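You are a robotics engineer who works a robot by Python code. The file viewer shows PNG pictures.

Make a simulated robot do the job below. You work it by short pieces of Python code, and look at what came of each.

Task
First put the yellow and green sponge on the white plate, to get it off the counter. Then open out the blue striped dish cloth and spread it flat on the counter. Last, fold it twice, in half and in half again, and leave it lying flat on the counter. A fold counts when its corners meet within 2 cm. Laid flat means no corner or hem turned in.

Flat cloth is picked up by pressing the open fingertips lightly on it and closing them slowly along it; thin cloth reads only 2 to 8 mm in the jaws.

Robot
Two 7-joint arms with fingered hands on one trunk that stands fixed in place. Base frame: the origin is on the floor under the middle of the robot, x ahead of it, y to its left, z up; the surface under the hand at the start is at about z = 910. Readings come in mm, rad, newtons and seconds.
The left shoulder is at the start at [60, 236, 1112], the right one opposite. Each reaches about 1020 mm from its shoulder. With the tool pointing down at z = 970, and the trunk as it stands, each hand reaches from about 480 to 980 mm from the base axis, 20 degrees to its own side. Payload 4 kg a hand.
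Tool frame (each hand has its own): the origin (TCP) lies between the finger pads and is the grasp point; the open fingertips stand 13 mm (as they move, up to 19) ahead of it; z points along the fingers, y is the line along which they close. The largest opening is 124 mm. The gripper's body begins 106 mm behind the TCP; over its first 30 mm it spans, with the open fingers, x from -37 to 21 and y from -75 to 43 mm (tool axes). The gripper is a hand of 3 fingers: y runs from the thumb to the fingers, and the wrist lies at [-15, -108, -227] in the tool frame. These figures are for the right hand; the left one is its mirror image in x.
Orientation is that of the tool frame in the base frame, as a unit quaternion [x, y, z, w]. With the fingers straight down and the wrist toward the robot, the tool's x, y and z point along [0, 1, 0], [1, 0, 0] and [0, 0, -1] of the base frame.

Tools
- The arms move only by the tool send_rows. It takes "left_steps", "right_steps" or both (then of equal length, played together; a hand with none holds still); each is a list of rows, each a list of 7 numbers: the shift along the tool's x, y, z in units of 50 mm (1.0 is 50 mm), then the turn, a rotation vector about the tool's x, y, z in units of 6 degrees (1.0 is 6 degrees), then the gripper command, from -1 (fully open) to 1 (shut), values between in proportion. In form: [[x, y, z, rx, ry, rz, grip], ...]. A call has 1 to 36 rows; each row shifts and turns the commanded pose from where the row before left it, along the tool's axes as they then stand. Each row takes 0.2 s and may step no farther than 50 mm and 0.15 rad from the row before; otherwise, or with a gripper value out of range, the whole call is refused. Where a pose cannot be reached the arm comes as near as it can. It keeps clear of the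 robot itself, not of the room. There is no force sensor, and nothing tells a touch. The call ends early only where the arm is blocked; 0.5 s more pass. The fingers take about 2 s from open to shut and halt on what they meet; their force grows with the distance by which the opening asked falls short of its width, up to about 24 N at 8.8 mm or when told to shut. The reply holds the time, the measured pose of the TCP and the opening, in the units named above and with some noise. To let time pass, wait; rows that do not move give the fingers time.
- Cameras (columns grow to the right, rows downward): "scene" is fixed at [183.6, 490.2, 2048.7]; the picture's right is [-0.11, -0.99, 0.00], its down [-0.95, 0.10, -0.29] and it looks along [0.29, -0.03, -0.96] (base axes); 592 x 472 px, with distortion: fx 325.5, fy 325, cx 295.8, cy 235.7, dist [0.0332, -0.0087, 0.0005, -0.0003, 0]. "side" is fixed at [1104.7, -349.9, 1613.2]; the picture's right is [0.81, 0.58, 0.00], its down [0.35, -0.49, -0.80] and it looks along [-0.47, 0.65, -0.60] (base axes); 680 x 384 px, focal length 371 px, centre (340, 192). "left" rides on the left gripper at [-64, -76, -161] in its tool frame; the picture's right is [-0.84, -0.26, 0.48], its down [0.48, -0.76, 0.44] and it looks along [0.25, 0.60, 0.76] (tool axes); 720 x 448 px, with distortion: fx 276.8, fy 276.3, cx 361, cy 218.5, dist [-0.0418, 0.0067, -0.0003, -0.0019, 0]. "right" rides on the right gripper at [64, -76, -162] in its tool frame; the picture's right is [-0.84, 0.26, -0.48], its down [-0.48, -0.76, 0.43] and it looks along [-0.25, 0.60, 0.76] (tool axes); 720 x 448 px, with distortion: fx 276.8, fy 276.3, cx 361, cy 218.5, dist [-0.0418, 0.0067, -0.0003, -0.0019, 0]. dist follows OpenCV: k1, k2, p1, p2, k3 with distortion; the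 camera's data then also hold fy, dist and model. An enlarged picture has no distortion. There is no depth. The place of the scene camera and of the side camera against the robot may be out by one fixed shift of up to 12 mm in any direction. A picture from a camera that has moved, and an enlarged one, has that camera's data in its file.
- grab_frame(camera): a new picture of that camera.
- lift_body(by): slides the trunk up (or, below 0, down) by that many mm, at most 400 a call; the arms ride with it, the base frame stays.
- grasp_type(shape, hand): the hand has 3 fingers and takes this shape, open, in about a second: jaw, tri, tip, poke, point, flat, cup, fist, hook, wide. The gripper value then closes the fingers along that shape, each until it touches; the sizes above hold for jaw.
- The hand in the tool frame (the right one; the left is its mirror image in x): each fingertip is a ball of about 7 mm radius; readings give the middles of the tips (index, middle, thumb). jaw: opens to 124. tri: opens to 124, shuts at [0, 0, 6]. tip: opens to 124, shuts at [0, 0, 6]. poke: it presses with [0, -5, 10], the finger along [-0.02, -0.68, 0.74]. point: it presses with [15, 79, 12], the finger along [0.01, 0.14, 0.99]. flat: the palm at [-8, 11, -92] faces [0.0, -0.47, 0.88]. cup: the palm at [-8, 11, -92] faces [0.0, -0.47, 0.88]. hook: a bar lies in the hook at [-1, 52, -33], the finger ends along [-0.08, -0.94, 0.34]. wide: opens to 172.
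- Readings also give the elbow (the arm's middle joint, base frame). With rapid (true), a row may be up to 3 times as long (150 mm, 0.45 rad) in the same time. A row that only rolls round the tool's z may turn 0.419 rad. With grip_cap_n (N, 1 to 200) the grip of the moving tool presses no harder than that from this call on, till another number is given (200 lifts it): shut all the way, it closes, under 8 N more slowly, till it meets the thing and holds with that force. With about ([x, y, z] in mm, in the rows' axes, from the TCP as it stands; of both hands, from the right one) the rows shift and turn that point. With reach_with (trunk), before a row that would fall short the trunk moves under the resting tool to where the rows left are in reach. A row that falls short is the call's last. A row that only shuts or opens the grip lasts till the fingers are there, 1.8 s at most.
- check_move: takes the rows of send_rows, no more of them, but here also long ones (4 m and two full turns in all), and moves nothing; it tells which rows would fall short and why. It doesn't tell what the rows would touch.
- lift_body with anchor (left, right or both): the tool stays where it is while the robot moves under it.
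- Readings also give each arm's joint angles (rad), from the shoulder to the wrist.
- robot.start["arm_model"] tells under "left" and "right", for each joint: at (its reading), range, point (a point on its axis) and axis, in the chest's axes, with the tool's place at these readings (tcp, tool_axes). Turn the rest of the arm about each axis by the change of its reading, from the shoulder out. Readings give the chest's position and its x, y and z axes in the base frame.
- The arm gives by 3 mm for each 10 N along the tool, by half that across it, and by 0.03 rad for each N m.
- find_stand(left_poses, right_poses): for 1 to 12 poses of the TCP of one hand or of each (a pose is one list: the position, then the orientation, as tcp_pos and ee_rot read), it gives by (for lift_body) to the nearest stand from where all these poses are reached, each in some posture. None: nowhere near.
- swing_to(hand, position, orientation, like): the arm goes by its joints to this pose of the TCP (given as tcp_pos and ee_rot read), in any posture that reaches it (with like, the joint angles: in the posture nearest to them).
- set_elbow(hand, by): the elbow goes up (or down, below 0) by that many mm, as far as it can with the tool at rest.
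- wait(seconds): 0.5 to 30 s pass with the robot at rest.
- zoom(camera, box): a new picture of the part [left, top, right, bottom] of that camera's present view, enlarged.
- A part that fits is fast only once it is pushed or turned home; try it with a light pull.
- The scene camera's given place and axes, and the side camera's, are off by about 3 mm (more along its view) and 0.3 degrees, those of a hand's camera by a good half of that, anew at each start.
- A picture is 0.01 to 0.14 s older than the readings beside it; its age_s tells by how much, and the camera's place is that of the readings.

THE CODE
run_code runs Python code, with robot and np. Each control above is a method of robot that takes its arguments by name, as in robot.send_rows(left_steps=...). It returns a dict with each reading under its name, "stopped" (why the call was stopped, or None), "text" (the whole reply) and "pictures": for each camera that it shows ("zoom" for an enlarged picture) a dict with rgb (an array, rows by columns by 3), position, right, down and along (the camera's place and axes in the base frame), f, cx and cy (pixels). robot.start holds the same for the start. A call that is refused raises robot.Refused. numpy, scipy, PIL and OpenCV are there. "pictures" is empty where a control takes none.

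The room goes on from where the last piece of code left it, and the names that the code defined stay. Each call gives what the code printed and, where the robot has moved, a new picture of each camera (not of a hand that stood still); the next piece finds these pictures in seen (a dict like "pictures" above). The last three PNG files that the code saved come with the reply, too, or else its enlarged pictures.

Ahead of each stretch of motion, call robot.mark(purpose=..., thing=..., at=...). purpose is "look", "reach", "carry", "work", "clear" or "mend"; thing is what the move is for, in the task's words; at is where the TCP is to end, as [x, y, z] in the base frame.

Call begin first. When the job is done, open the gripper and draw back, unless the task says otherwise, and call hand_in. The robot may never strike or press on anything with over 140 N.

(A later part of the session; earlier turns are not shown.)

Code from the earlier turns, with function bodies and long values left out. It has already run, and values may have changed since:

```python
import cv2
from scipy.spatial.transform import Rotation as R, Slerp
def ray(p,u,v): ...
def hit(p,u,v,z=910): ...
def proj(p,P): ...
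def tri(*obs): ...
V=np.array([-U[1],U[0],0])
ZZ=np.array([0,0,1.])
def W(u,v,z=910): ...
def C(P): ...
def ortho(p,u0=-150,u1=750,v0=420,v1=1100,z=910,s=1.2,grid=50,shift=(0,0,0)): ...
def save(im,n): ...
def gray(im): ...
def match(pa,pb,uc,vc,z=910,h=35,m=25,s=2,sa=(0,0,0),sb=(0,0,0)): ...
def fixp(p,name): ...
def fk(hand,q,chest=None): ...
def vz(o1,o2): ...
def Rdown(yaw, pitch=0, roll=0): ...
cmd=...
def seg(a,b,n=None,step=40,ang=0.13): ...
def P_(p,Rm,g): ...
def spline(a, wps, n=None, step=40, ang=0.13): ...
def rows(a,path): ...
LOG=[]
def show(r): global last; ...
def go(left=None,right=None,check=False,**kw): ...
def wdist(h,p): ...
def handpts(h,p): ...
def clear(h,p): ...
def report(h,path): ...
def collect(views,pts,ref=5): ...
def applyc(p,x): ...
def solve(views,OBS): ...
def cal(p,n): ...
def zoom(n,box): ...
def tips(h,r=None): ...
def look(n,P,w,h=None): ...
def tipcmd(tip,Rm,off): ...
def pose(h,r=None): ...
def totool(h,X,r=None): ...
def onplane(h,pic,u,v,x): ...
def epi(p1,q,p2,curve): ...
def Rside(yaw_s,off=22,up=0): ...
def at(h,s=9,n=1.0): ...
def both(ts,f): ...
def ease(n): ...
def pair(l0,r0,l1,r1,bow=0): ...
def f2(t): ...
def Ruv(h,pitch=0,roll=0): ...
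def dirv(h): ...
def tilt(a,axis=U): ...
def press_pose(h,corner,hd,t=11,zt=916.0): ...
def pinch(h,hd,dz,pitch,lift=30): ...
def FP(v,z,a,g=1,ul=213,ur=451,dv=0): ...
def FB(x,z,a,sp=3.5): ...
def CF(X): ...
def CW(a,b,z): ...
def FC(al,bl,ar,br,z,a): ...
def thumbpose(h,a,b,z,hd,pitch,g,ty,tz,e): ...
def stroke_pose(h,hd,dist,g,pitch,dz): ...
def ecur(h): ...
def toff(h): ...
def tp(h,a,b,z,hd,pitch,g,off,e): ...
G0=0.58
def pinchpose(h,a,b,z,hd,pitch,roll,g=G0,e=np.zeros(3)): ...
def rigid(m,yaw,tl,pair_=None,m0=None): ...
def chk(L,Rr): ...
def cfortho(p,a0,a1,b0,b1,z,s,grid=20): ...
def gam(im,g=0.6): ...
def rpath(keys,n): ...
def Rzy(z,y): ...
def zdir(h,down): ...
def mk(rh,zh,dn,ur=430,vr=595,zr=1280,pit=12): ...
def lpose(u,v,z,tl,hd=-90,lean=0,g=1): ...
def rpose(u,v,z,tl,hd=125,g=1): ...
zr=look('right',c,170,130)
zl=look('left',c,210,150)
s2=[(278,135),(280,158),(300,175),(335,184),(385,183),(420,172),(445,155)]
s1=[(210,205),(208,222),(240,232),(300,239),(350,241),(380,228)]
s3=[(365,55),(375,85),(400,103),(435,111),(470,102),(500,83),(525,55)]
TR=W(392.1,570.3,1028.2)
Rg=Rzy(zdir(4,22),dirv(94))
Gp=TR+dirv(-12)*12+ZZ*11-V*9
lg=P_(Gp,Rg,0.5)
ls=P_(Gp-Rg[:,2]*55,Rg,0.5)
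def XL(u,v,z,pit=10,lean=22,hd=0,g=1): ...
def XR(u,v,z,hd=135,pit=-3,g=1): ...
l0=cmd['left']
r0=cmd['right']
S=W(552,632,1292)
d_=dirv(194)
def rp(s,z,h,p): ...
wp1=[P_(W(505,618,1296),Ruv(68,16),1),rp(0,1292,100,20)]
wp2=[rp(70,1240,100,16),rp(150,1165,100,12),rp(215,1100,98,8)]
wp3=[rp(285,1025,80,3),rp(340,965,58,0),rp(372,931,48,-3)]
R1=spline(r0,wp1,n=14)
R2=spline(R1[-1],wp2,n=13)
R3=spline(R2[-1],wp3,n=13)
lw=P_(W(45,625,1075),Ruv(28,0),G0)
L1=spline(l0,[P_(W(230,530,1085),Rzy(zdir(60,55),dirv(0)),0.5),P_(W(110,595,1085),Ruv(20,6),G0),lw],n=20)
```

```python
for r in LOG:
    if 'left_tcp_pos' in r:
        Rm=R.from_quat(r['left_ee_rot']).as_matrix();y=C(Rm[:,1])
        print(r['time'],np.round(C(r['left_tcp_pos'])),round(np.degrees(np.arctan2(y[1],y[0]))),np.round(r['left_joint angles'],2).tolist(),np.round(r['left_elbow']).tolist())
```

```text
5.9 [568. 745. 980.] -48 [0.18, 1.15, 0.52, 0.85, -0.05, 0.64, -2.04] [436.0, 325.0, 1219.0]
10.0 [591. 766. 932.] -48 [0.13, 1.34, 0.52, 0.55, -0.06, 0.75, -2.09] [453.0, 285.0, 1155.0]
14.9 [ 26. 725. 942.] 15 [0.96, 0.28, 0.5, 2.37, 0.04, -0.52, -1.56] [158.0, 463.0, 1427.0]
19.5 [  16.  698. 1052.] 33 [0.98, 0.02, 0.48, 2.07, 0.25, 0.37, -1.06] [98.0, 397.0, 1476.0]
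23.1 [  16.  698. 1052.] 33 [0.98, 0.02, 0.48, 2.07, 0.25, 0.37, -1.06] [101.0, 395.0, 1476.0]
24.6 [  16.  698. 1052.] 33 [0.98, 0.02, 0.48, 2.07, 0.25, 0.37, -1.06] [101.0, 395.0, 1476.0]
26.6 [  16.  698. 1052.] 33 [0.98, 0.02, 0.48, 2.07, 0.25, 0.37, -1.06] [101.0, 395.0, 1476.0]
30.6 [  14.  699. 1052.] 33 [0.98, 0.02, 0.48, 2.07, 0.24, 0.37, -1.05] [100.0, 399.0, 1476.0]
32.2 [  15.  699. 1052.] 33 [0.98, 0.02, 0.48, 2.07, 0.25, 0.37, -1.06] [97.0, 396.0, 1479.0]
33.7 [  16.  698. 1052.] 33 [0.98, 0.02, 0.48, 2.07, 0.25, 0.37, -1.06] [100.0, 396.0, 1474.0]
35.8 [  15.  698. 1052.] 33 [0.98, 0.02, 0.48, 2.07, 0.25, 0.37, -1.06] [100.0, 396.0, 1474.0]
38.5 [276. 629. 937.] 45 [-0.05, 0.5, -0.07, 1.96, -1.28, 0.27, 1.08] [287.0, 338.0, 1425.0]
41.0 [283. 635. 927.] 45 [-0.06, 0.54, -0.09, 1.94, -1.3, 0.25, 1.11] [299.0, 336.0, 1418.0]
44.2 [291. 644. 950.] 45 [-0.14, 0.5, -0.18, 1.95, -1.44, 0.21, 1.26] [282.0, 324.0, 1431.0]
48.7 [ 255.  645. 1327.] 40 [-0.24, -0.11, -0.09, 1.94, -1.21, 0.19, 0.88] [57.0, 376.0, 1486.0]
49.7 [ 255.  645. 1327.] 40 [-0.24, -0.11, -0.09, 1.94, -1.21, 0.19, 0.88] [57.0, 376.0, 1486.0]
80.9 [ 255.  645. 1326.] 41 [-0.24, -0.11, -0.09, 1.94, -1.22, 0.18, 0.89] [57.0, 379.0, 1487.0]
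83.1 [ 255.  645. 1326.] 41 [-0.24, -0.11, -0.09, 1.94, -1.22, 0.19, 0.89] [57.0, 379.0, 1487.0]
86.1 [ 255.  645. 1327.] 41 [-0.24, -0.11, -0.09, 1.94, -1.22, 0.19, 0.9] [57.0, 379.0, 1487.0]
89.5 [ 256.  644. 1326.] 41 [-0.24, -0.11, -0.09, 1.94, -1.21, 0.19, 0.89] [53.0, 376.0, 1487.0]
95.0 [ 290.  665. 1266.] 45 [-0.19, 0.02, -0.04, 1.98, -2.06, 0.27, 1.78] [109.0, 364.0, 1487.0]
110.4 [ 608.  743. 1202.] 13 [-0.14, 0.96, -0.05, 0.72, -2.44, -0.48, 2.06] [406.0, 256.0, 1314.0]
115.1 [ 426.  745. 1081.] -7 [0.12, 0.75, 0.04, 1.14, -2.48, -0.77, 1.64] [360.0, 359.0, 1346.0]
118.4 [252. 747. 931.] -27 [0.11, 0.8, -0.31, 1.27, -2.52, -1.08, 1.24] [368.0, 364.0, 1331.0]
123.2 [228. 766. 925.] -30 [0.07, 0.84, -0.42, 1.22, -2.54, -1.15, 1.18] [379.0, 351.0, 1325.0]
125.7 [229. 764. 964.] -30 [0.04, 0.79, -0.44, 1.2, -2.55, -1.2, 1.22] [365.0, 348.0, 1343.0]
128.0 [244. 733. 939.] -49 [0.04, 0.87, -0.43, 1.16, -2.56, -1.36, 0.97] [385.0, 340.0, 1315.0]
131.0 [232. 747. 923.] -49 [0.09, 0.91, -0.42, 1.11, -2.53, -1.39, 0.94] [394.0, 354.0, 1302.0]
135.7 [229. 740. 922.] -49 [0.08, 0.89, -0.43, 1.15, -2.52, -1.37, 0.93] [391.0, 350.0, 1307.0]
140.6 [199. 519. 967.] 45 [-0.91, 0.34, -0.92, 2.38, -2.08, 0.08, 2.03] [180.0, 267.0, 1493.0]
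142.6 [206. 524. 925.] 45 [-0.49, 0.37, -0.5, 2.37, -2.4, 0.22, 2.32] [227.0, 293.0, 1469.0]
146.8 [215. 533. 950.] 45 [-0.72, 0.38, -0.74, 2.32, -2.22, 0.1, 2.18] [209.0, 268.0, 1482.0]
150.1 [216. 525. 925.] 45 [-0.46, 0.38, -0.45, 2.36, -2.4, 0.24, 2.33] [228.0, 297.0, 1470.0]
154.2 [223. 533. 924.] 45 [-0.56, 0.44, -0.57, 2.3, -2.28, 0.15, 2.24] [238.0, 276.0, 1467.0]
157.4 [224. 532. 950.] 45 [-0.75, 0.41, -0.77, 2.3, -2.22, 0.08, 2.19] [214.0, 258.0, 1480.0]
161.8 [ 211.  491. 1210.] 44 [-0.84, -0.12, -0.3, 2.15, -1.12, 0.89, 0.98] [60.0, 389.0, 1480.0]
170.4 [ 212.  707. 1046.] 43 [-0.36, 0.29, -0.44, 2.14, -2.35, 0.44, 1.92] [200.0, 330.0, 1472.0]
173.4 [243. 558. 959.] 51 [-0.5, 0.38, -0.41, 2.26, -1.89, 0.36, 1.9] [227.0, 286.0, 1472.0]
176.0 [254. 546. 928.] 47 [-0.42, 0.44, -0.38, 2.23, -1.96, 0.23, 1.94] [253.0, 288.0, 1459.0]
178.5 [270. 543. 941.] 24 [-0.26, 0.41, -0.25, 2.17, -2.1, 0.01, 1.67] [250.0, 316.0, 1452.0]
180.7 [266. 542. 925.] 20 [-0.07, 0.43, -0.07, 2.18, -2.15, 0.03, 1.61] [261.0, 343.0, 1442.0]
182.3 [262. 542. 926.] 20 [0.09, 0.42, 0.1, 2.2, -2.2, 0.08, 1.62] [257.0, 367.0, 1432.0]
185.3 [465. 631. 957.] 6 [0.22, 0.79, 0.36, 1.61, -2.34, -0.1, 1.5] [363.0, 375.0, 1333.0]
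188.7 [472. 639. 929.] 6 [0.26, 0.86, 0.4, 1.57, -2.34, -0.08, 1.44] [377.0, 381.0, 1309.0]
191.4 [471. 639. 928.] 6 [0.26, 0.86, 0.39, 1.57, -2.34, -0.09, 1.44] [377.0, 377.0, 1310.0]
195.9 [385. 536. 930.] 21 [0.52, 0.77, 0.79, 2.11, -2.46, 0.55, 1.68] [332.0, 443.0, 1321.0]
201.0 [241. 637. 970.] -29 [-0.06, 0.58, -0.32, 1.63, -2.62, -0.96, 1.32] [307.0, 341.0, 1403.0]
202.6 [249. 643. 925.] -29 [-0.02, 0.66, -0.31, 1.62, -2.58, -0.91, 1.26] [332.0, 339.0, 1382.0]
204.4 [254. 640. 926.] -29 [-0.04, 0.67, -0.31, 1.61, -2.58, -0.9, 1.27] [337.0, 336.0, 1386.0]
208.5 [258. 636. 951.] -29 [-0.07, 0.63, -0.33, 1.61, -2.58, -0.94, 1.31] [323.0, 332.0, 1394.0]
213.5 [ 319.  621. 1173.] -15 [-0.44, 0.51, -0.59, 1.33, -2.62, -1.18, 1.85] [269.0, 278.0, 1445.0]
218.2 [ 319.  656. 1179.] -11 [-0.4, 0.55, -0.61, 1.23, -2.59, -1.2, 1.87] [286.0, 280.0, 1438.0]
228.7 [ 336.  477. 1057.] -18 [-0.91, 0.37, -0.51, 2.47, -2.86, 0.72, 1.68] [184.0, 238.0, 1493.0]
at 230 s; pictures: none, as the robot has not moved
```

```python
S=W(548,626,1286);d_=dirv(193.5)
wp1=[P_(W(500,614,1292),Ruv(68,18),1),rp(0,1286,100,26)]
wp2=[rp(68,1236,100,19),rp(146,1163,100,12),rp(210,1100,98,8)]
wp3=[rp(278,1025,80,3),rp(333,965,58,0),rp(362,931,48,-3)]
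R1=spline(r0,wp1,n=14);R2=spline(R1[-1],wp2,n=13);R3=spline(R2[-1],wp3,n=13)
report('right',R1+R2+R3);print(C(R3[-1][0]))
for lw_,mid in [((70,660,1075,20,0),(250,600,1110,-10,5)),((60,690,1060,30,0),(250,600,1110,0,10)),((80,680,1060,10,0),(250,600,1110,-10,0)),((60,690,1060,35,10),(240,590,1090,10,25))]:
    lw=P_(W(*lw_[:3]),Ruv(*lw_[3:]),G0)
    L1=spline(l0,[P_(W(*mid[:3]),Ruv(*mid[3:]),0.5),lw],n=20)
    Rr=R1+R2[1::2]+[R2[-1]]+R3[1::3]+[R3[-1]];L=L1+[lw]*(len(Rr)-20)
    lp=P_(W(205,545,965),Ruv(42,-3),G0);rq=P_(W(440,550,975),Ruv(135,-3),G0)
    Rr=Rr+[P_(W(230,545,985),Ruv(60,10),G0)]+seg(P_(W(230,545,985),Ruv(60,10),G0),rq,n=4);L=L+[lw]*2+seg(lw,lp,n=3)
    print(lw_,chk(L,Rr).split('\nleft fingertips')[0])
```

```text
right 40 rows; wrist max 756 {'kettle': 213, 'handle': 265, 'switch': 245, 'shelf': 194}
[196.  541.5 931. ]
(70, 660, 1075, 20, 0) every row is in reach
(60, 690, 1060, 30, 0) every row is in reach
(80, 680, 1060, 10, 0) every row is in reach
(60, 690, 1060, 35, 10) every row is in reach
at 230 s; pictures: scene, side
```

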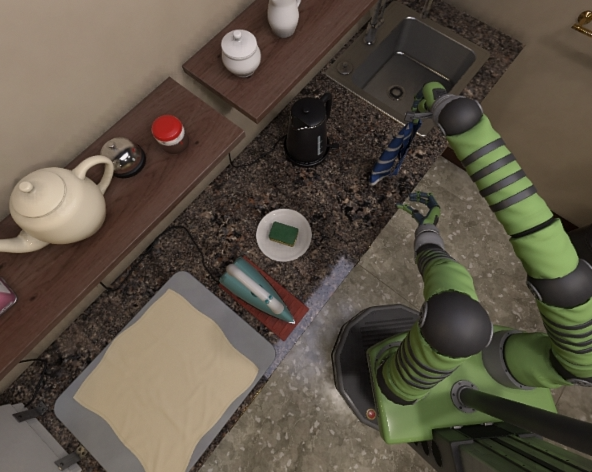

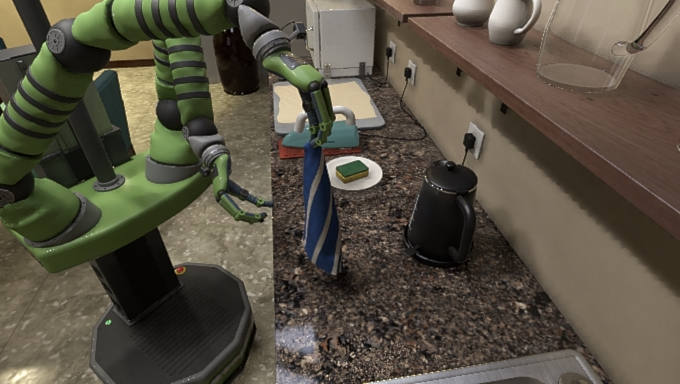

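```python
lw=P_(W(75,660,1070),Ruv(20,0),G0)
L1=spline(l0,[P_(W(250,600,1110),Ruv(-10,5),0.5),lw],n=20)
t_=chk(L1,R1+R2);print(t_.split('\n')[0])
if 'every row' in t_:
    robot.mark(purpose='mend',thing='blue striped dish cloth (lay it down to take both blue corners)',at=[float(x) for x in R3[-1][0]])
    go(left=L1,right=R1+R2)
    c=W(460,590,930)
    save(gam(look('side',c+[0,0,30],260)['rgb'],.7),'a.png');save(gam(look('scene',c,150)['rgb'],.7),'b.png');save(gam(look('left',c,260,200)['rgb'],.7),'c.png')
```

```text
every row is in reach
left uvz [  73.7  658.1 1071.2] err [-1.3 -1.9  1.2] aerr 0.3 g 0.58 gap 27.4 [[-8.3, 20.7, 4.2], [9.9, 19.7, 5.3], [0.0, -21.7, 8.1]] q [-0.44, 0.051, -0.86, 2.028, -2.712, -0.569, 1.876]
right uvz [ 341.6  574.7 1101.6] err [-2.2 -2.3  1.6] aerr 0.3 g 1.00 gap 0.0 [[7.7, 1.9, 5.3], [-9.3, 3.7, 5.4], [0.1, -1.9, 5.2]] q [-0.661, 0.7, -0.14, 1.503, 0.236, 0.405, -0.613]
t 236.4 stopped None chest [0.6, 0.5, 1111.8]
at 238 s; pictures: scene, right, left, side, a.png, b.png, c.png
```

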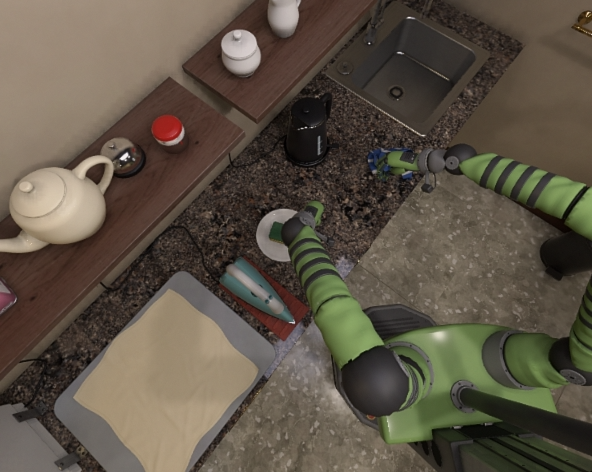

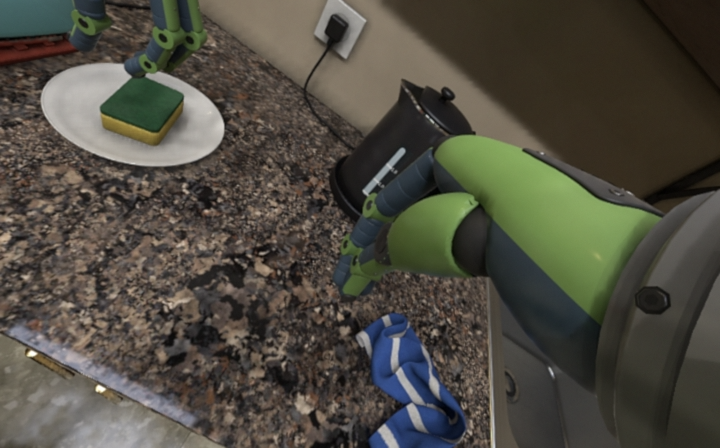

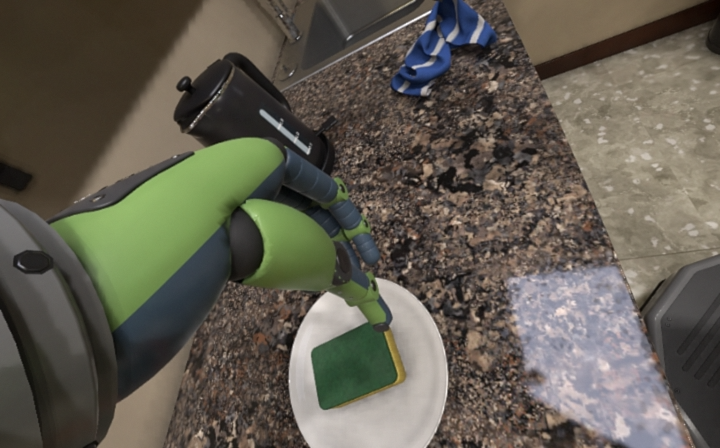

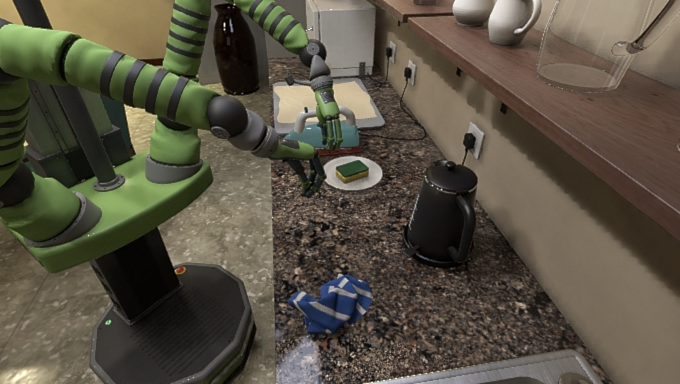

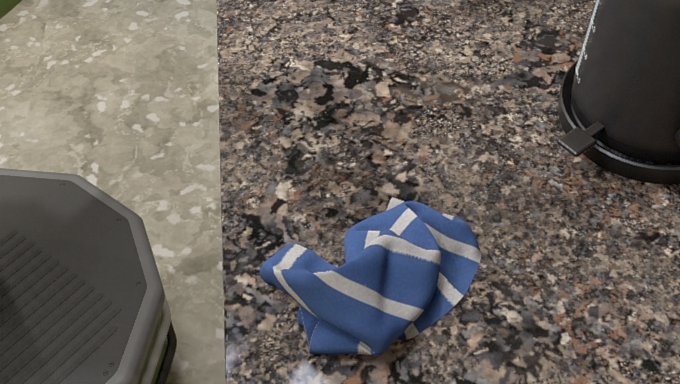

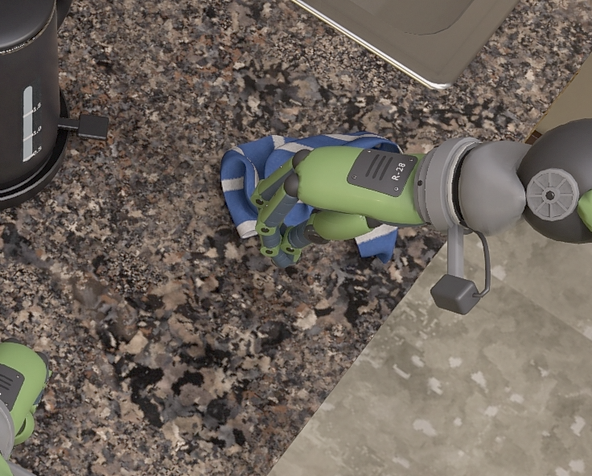

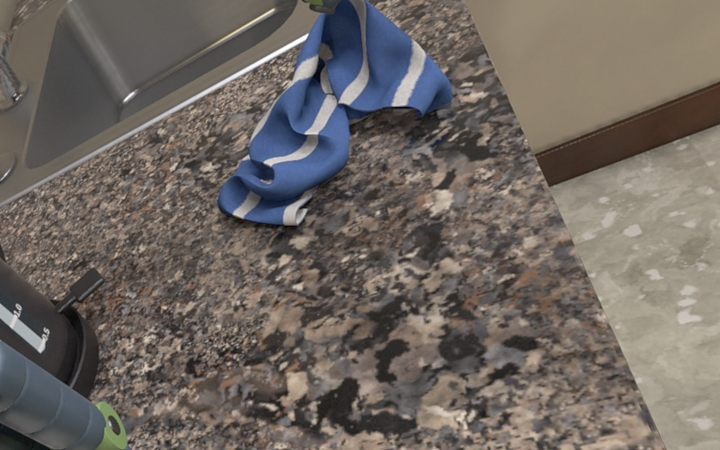

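```python
c=W(545,595,925)
zs=look('side',c,113);zr=look('right',c,190,150);zl=look('left',c,150,115)
up=lambda im,f:cv2.resize(im,None,fx=f,fy=f,interpolation=cv2.INTER_CUBIC)
save(gam(up(zs['rgb'],2),.7),'a.png');save(gam(up(zr['rgb'],1.5),.7),'b.png');save(gam(up(zl['rgb'],1.5),.7),'c.png')
```

```text
at 241 s; pictures: a.png, b.png, c.png
```

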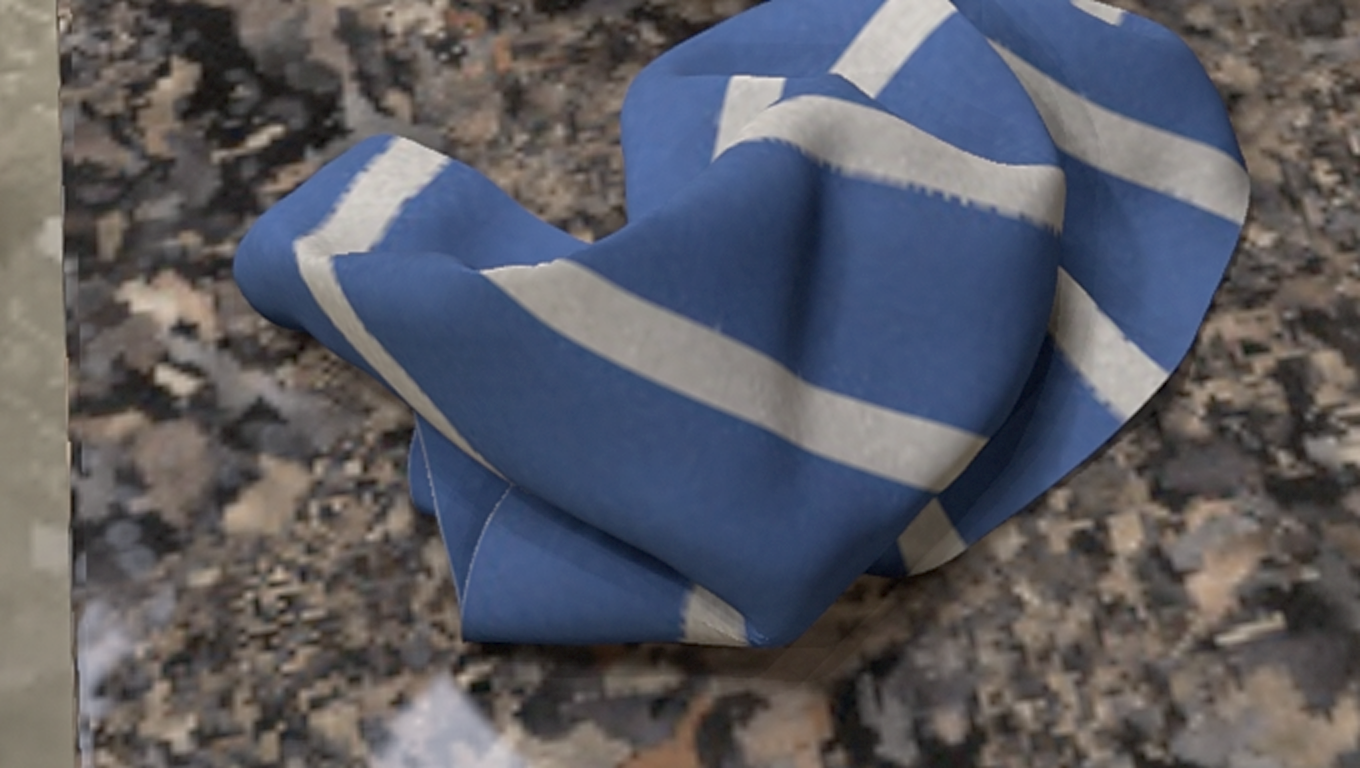

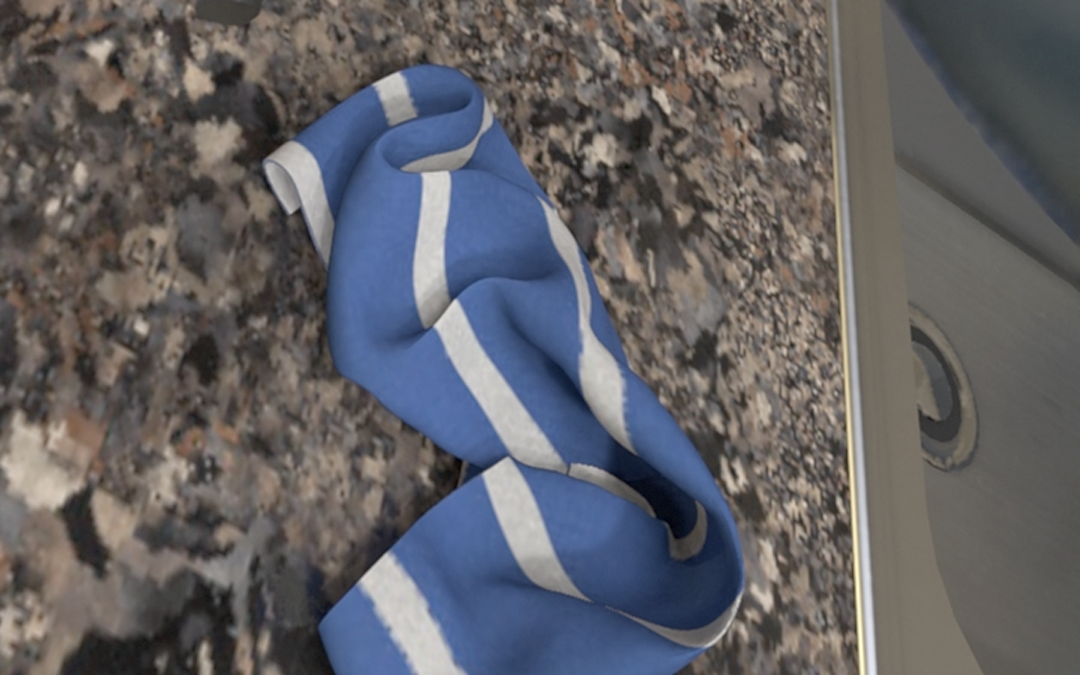

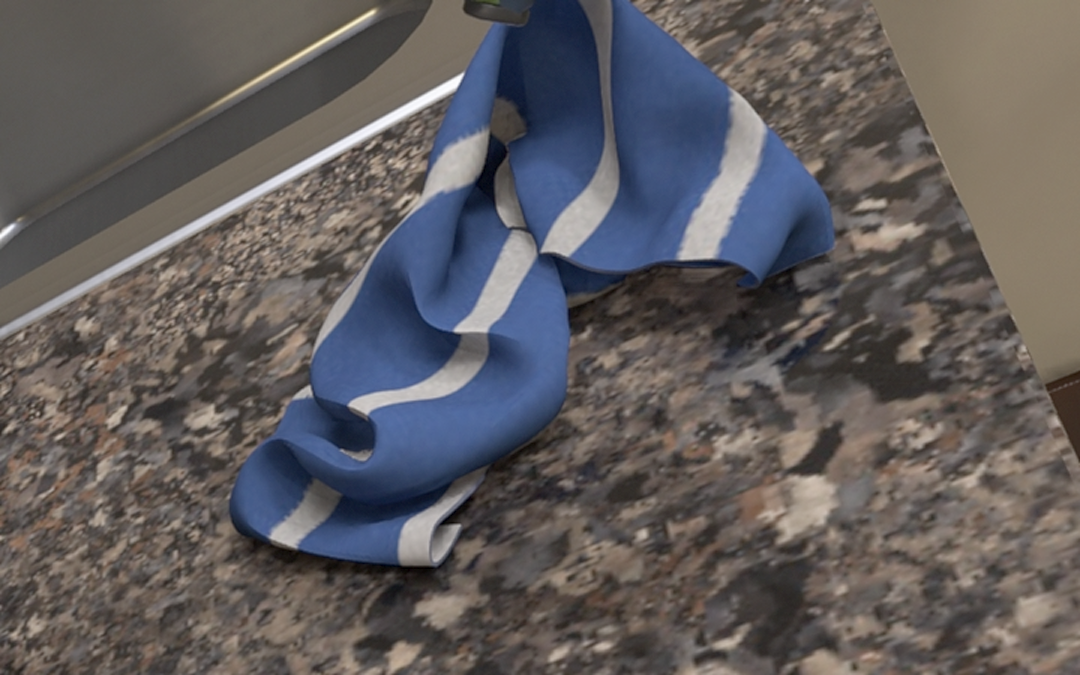

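```python
c=hit(zl,760/1.5,260/1.5,940);print(C(c))
zl2=look('left',c,70,52);zc=look('scene',c,56);zs2=look('side',c,80);zr2=zoom('right',[340,380,470,448])
save(gam(np.hstack([zl2['rgb'],zr2['rgb']]),.65),'a.png');save(gam(up(zc['rgb'],1.5),.65),'b.png');save(gam(up(zs2['rgb'],1.5),.65),'c.png')
print(C(zl2['position']),C(zr2['position']))
```

```text
[469.3 537.9 940. ]
[  24.6  572.9 1232. ] [ 292.1  468.1 1249.7]
at 244 s; pictures: a.png, b.png, c.png
```

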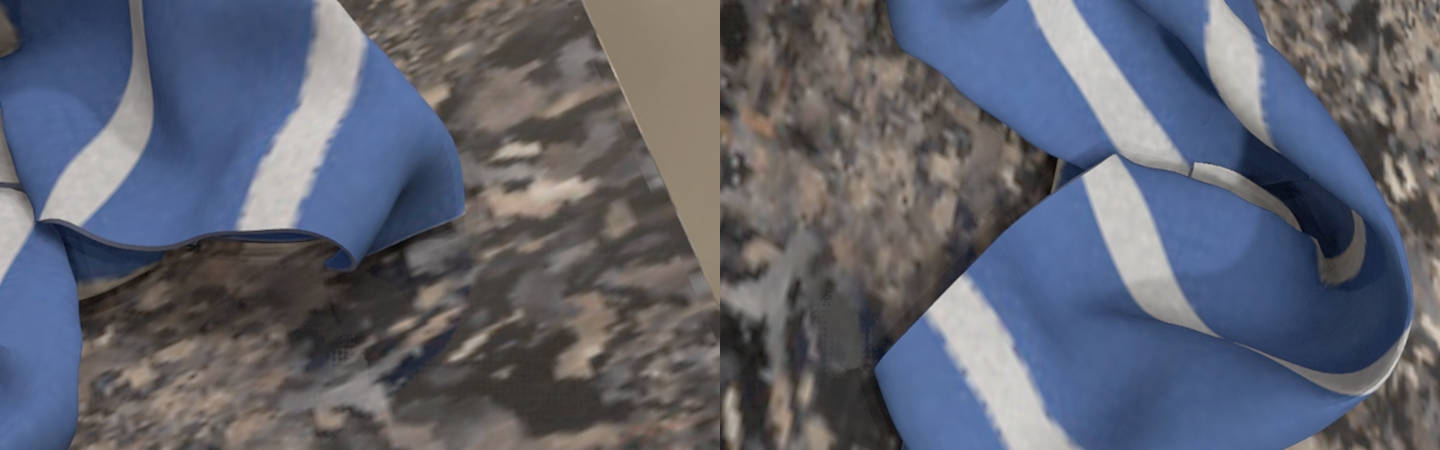

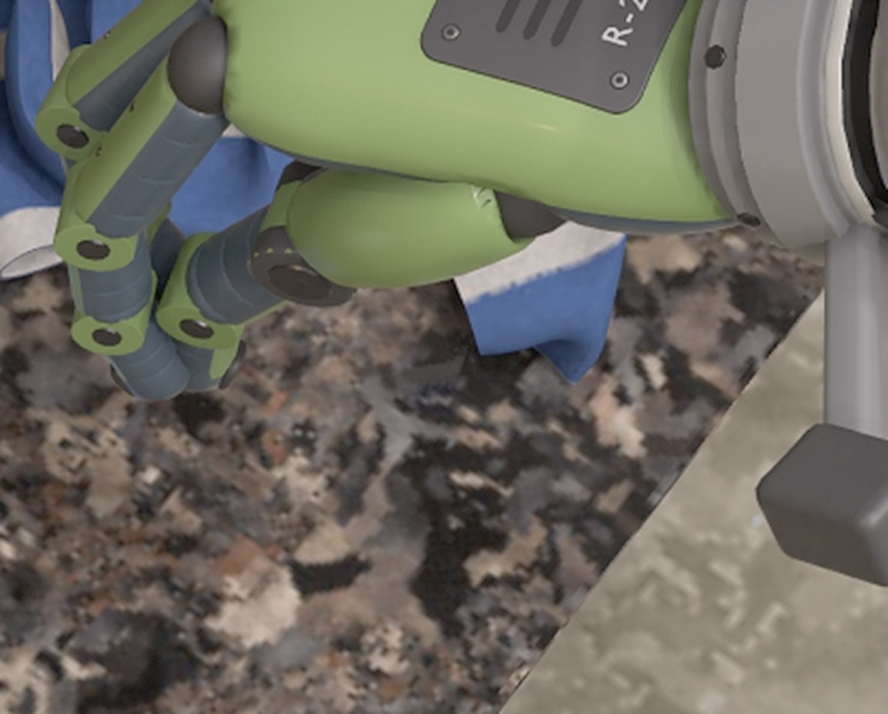

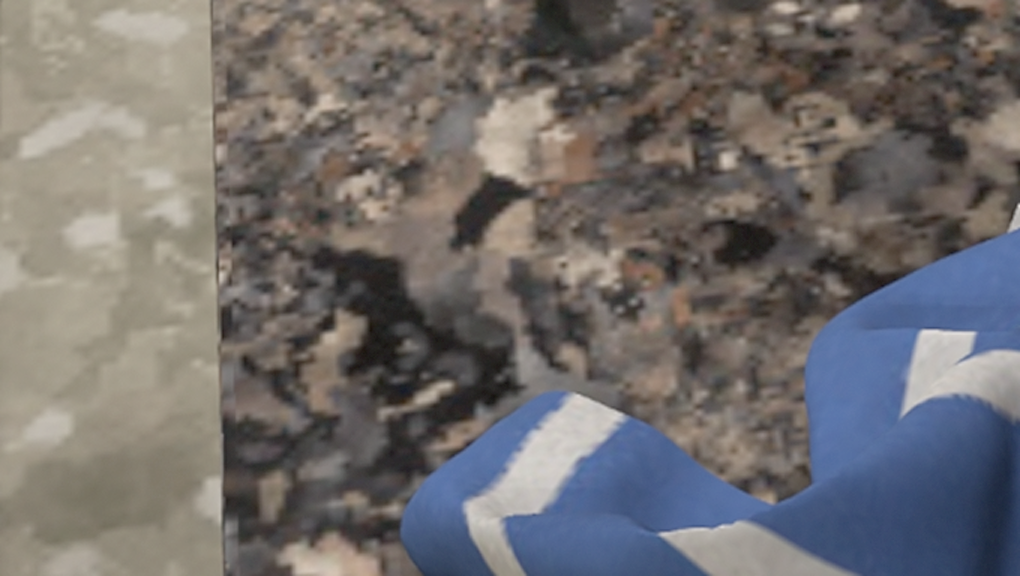

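```python
f=1.5
for n,o in dict(tip=((zl2,465,215),(zc,575/f,380/f)),kink=((zl2,352,268),(zc,481/f,354/f)),
  stripe_front=((zl2,297,231),(zc,466/f,305/f),(zs2,568/f,393/f),(zr2,205,316)),stripe_back=((zl2,240,231),(zc,455/f,280/f),(zs2,626/f,416/f),(zr2,246,272)),
  stripe2=((zl2,38,220),(zr2,395,155)),kink2=((zl2,345,247),(zr2,156,371))).items():
    X,e=tri(*o);print(n,C(X),e)
# others from first set
for n,o in dict(BRtip=((zl,461/1.5,526/1.5),(zr,290/1.5,214/1.5)),BRfold=((zl,437/1.5,566/1.5),(zr,265/1.5,162/1.5))).items():
    X,e=tri(*o);print(n,C(X),e)
for q in [(405,525),(430,480),(500,435),(440,575),(470,500)]:
    print(q,[np.round(C(hit(zs2,q[0]/f,q[1]/f,z))) for z in(912,930,945)])
for q in [(462,640),(410,490),(435,515),(770,645),(1245,200),(510,487)]:
    print(q,[np.round(C(hit(zs,q[0]/2,q[1]/2,z))) for z in(912,930)])
save(ortho(zs,420,680,470,720,z=912,s=3.5,grid=20),'a.png')
```

```text
tip [501.2 515.3 912.1] [0.7, 0.7]
kink [487.4 536.9 920.6] [1.4, 1.4]
stripe_front [487.7 545.8 933.4] [1.0, 1.0, 0.8, 0.9]
stripe_back [493.8 554.7 933.6] [1.9, 4.6, 1.8, 1.5]
stripe2 [528.5 591.9 934.1] [1.3, 1.3]
kink2 [486.  536.9 925.5] [2.4, 2.4]
BRtip [451.5 630.4 909.9] [0.8, 0.8]
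BRfold [437.  639.4 911.1] [0.2, 0.2]
(405, 525) [array([495., 515., 912.]), array([509., 516., 930.]), array([520., 517., 945.])]
(430, 480) [array([486., 520., 912.]), array([500., 521., 930.]), array([511., 522., 945.])]
(500, 435) [array([478., 533., 912.]), array([492., 534., 930.]), array([504., 534., 945.])]
(440, 575) [array([507., 521., 912.]), array([520., 522., 930.]), array([531., 523., 945.])]
(470, 500) [array([491., 527., 912.]), array([505., 528., 930.]), array([517., 528., 945.])]
(462, 640) [array([579., 550., 912.]), array([591., 550., 930.])]
(410, 490) [array([548., 544., 912.]), array([561., 544., 930.])]
(435, 515) [array([554., 548., 912.]), array([566., 548., 930.])]
(770, 645) [array([588., 603., 912.]), array([600., 602., 930.])]
(1245, 200) [array([510., 705., 912.]), array([523., 701., 930.])]
(510, 487) [array([550., 562., 912.]), array([563., 561., 930.])]
at 244 s; pictures: a.png
```

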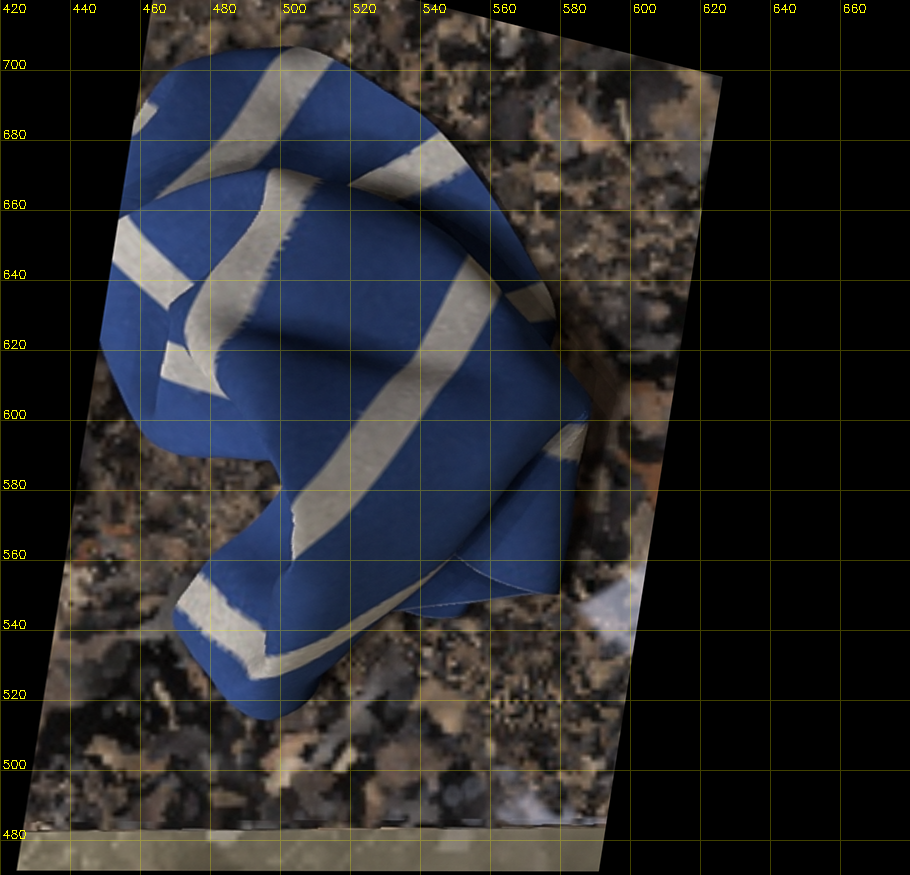

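```python
l0=cmd['left'];r0=cmd['right']
def thumb(u,v,z,hd,pitch,g,h='right',e=np.zeros(3)):
    Rm=Ruv(hd,pitch);o=np.array([0,-(7+(1-g)*31+1),8.0]);return P_(W(u,v,z)-Rm@o-e,Rm,g)
def edgeL(u,v,z,zh,dn,g): return P_(W(u,v,z),Rzy(zdir(zh,dn),-ZZ+0.01*dirv(zh+180)),g)
rh=thumb(497,508,950,145,22,0.7);rp1=thumb(500,520,918,145,22,0.7);rp2=thumb(490,490,918,145,22,0.7)
for zh,dn in[(80,10),(70,15),(60,15),(90,10)]:
    L=seg(l0,P_(W(230,580,1085),Ruv(-45,-8),0.3),n=3);L+=seg(L[-1],P_(W(350,480,1030),Ruv(zh-175,-40),0.3),n=3);L+=seg(L[-1],edgeL(450,400,925,zh,dn+10,0.2),n=3);L+=[edgeL(485,466,905,zh,dn,0.2)]
    Rr=seg(r0,rh,n=4)+[rp1,rp2];Rr+=[rp2]*(len(L)-len(Rr))
    rw=P_(W(560,470,1030),Ruv(110,30),0.5)
    L+=[edgeL(475,455,930,zh,dn,1)];Rr+=[rw]
    L+=seg(L[-1],P_(W(330,570,1305),Ruv(-70,-15),1),n=6);Rr+=[rw]*6
    print(zh,dn,chk(L,Rr).split('\nleft fingertips')[0]);report('left',L)
```

```text
80 10 every row is in reach
left 17 rows; wrist max 754 {'kettle': 240, 'handle': 348, 'switch': 292, 'shelf': 154}
70 15 every row is in reach
left 17 rows; wrist max 754 {'kettle': 240, 'handle': 348, 'switch': 290, 'shelf': 154}
60 15 every row is in reach
left 17 rows; wrist max 754 {'kettle': 240, 'handle': 348, 'switch': 289, 'shelf': 154}
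90 10 every row is in reach
left 17 rows; wrist max 754 {'kettle': 240, 'handle': 348, 'switch': 293, 'shelf': 154}
at 247 s; pictures: scene, side
```

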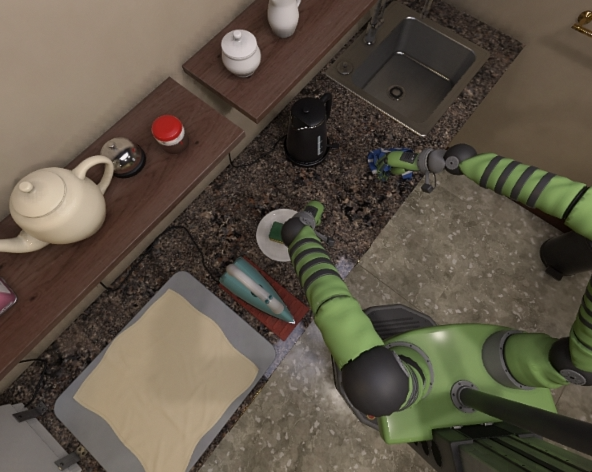

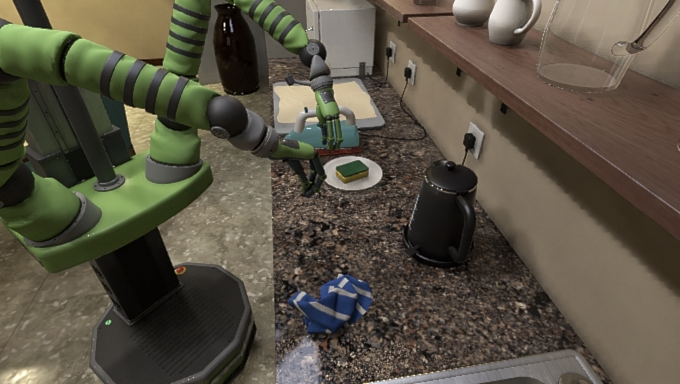

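```python
rh=thumb(494,505,958,145,22,0.7)
lwait=edgeL(425,405,945,70,28,0.2)
L_=spline(l0,[P_(W(230,580,1085),Ruv(-45,-8),0.4),P_(W(345,475,1030),Ruv(-100,-38),0.25),lwait],n=28)
R_=spline(r0,[P_(W(440,535,1040),Ruv(130,20),0.75),rh],n=14)
print(max(np.linalg.norm(r[3:6])*6 for r in rows(l0,L_)))
t_=chk(L_,R_);print(t_)
if 'every row' in t_:
    robot.mark(purpose='mend',thing='blue striped dish cloth (dropped; draw its corner over the counter edge)',at=[float(x) for x in rh[0]])
    go(left=L_,right=R_)
    c=W(505,530,925)
    zl=look('left',c,170,130);zr=look('right',c,170,130);zs=look('side',c,113)
    save(gam(up(zl['rgb'],1.4),.7),'a.png');save(gam(up(zr['rgb'],1.4),.7),'b.png');save(gam(zs['rgb'],.7),'c.png')
```

```text
6.570750023054183
every row is in reach
left fingertips at the last pose, as now bent (base frame): [[578.0, -14.0, 925.0], [585.0, -29.0, 926.0], [601.0, -12.0, 961.0]]
right fingertips at the last pose, as now bent (base frame): [[692.0, 19.0, 971.0], [709.0, 23.0, 971.0], [701.0, 16.0, 968.0]]
left uvz [424.5 403.  946. ] err [-0.5 -2.   1. ] aerr 0.4 g 0.20 gap 48.5 [[-8.3, 32.1, 4.8], [9.0, 32.1, 5.5], [1.6, -33.2, 6.5]] q [-1.473, 1.26, -1.096, 1.888, -2.445, -0.579, 0.569]
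right uvz [480.  509.5 974.9] err [-3.3 -3.   3. ] aerr 0.4 g 0.70 gap 17.7 [[7.7, 15.7, 4.5], [-8.7, 15.9, 4.5], [-0.3, -15.8, 7.2]] q [0.131, 1.058, 0.483, 1.154, 0.302, 1.068, -1.733]
t 256.5 stopped None chest [2.1, -1.4, 1111.5]
at 256 s; pictures: scene, right, left, side, a.png, b.png, c.png
```

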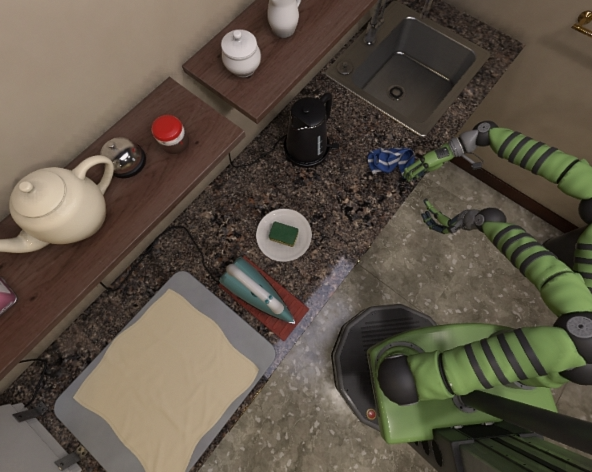

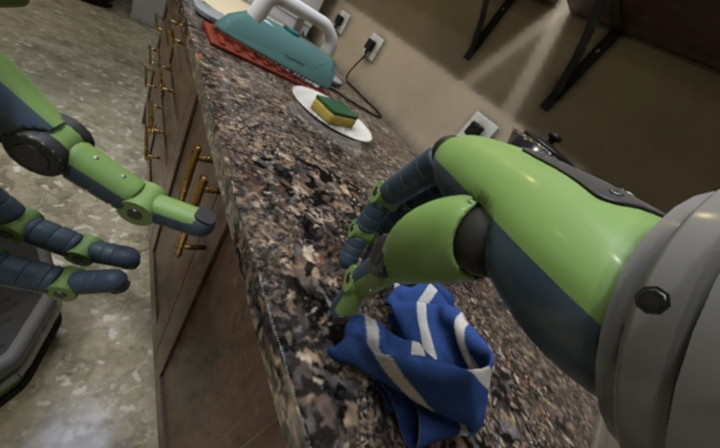

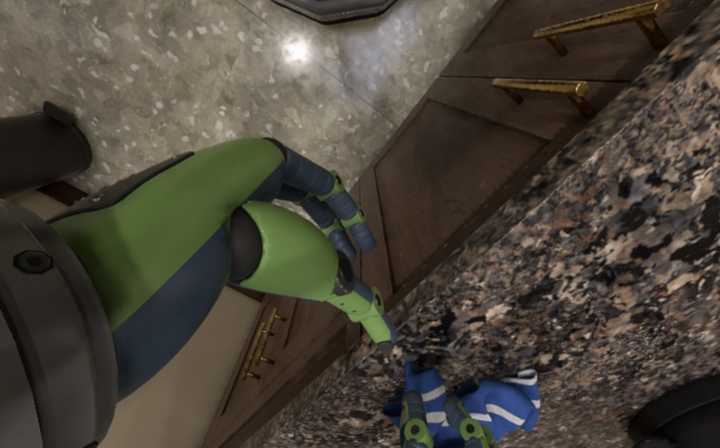

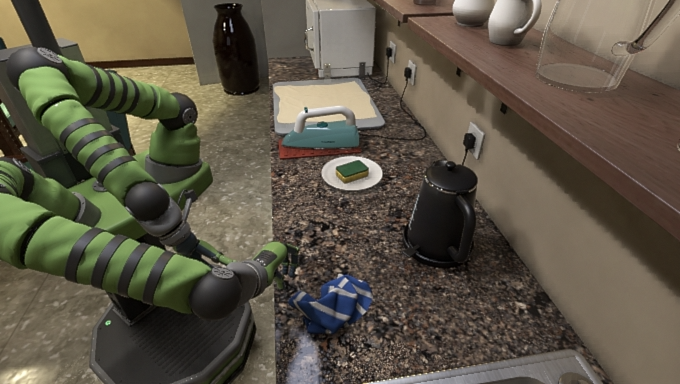

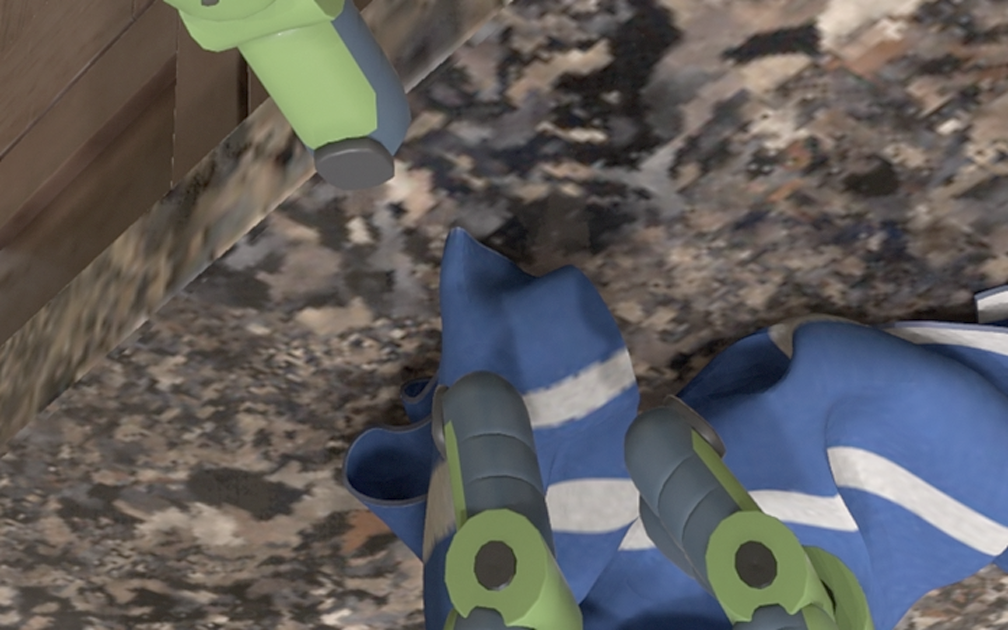

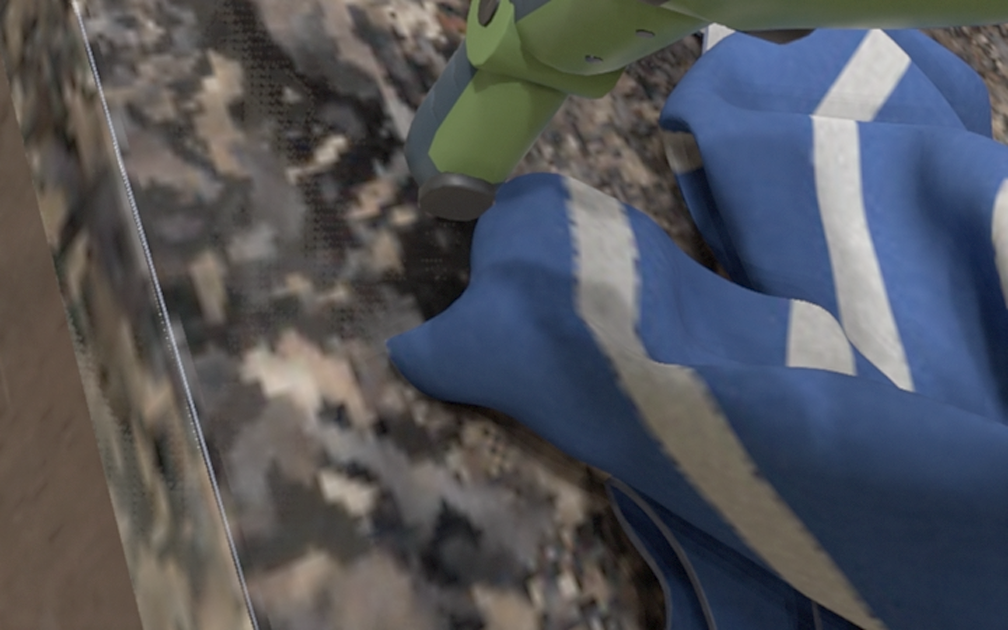

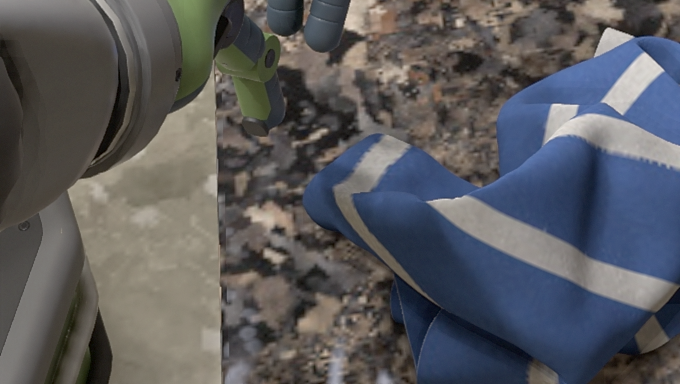

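```python
f=1.4
for n,o in dict(tip=((zl,458/f,228/f),(zr,388/f,345/f)),valley=((zl,538/f,277/f),(zr,468/f,285/f)),stripeF=((zl,626/f,349/f),(zr,567/f,177/f)),stripeB=((zl,637/f,384/f),(zr,625/f,207/f))).items():
    X,e=tri(*o);print(n,C(X),e)
for q in [(442,270),(441,330),(443,360)]:
    X,e,w_=epi(zl,(q[0]/f,q[1]/f),zr,np.array([(388,345),(398,370),(430,398),(490,410),(550,443),(608,477)])/f);print('hem',q,C(X),e,w_*f)
for q in [(530,394),(560,384),(595,367)]:
    X,e,w_=epi(zl,(q[0]/f,q[1]/f),zr,np.array([(567,177),(575,240),(578,310),(620,380),(670,460)])/f);print('stripe',q,C(X),e,w_*f)
print([C(t) for t in tips('right')],[C(t) for t in tips('left')])
# counter edge
for q in [(165,300),(205,450),(252,620)]: print(C(hit(zr,q[0]/f,q[1]/f,910)))
for q in [(200,275),(300,187),(500,15)]: print(C(hit(zl,q[0]/f,q[1]/f,910)))
```

```text
tip [500.9 515.9 913.1] [0.9, 0.9]
valley [496.6 532.4 919.1] [2.3, 2.3]
stripeF [488.9 547.3 934.1] [0.8, 0.8]
stripeB [496.3 557.6 934.1] [1.1, 1.1]
hem (442, 270) [513.3 522.8 914.2] [0.0, 0.0] [460. 404.]
hem (441, 330) [523.1 529.9 920.2] [0.0, 0.0] [540.  437.5]
hem (443, 360) [530.2 536.5 921.2] [0.0, 0.0] [593.5 468.5]
stripe (530, 394) [503.9 532.8 941.9] [0.1, 0.1] [575.4 248.8]
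stripe (560, 384) [498.2 535.9 941.4] [0.0, 0.0] [571.7 213.8]
stripe (595, 367) [491.9 540.3 939.6] [0.0, 0.0] [567.3 179.6]
[array([462.3, 512.5, 976.5]), array([471.5, 526. , 976.7]), array([490. , 502.9, 962.3])] [array([412.9, 395.7, 915.4]), array([429.3, 390.4, 915. ]), array([433.5, 422.3, 972.3])]
[484.8 482.5 910. ]
[506.6 482.1 910. ]
[528.4 481.9 910. ]
[551.7 483.9 910. ]
[514.3 483.6 910. ]
[450.1 483.8 910. ]
at 256 s; pictures: none, as the robot has not moved
```

```python
def tmove(h,u,v,z,g=None,Rm=None):
    # command that puts the thumb ball's middle at (u,v,z), from the present reading
    c=cmd[h];Rn=c[1] if Rm is None else Rm;o=toff(h);e=tips(h)[2]-(c[0]+c[1]@o)
    return P_(W(u,v,z)-Rn@o-e,Rn,c[2] if g is None else g)
a=tmove('right',500,513,947);b=tmove('right',506,526,916.5);c=tmove('right',497,492,916.3)
R_=seg(cmd['right'],a,n=2)+seg(a,b,n=5)+[b]+spline(b,[c],n=6)
t_=chk([cmd['left']],R_);print(t_)
if 'every row' in t_:
    go(right=R_)
    print([C(t) for t in tips('right')])
    c_=W(497,500,915)
    zl=look('left',c_,170,130);zr=look('right',c_,170,130);zs=look('side',c_+V*40,113)
    save(gam(up(zl['rgb'],1.4),.7),'a.png');save(gam(up(zr['rgb'],1.4),.7),'b.png');save(gam(zs['rgb'],.7),'c.png')
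```

```text
every row is in reach
left fingertips at the last pose, as now bent (base frame): [[573.0, -16.0, 915.0], [580.0, -32.0, 915.0], [606.0, -11.0, 972.0]]
right fingertips at the last pose, as now bent (base frame): [[687.0, 18.0, 930.0], [704.0, 21.0, 930.0], [700.0, -9.0, 915.0]]
left uvz [424.3 403.  946.2] err [-0.7 -2.   1.2] aerr 0.3 g 0.20 gap 48.5 [[-8.3, 32.1, 4.8], [9.0, 32.1, 5.5], [1.6, -33.2, 6.5]] q [-1.471, 1.26, -1.096, 1.888, -2.445, -0.579, 0.567]
right uvz [489.1 499.5 932.6] err [-1.2 -2.1  6.7] aerr 0.3 g 0.70 gap 19.2 [[7.7, 15.7, 4.5], [-8.7, 15.9, 4.5], [-0.6, -17.3, 7.9]] q [0.173, 1.101, 0.483, 1.173, 0.29, 1.042, -1.792]
t 259.8 stopped None chest [1.7, -1.3, 1111.5]
[array([471.4, 502.5, 934.3]), array([480.7, 516.1, 934.4]), array([500.2, 492.5, 918.8])]
at 260 s; pictures: scene, right, side, a.png, b.png, c.png
```

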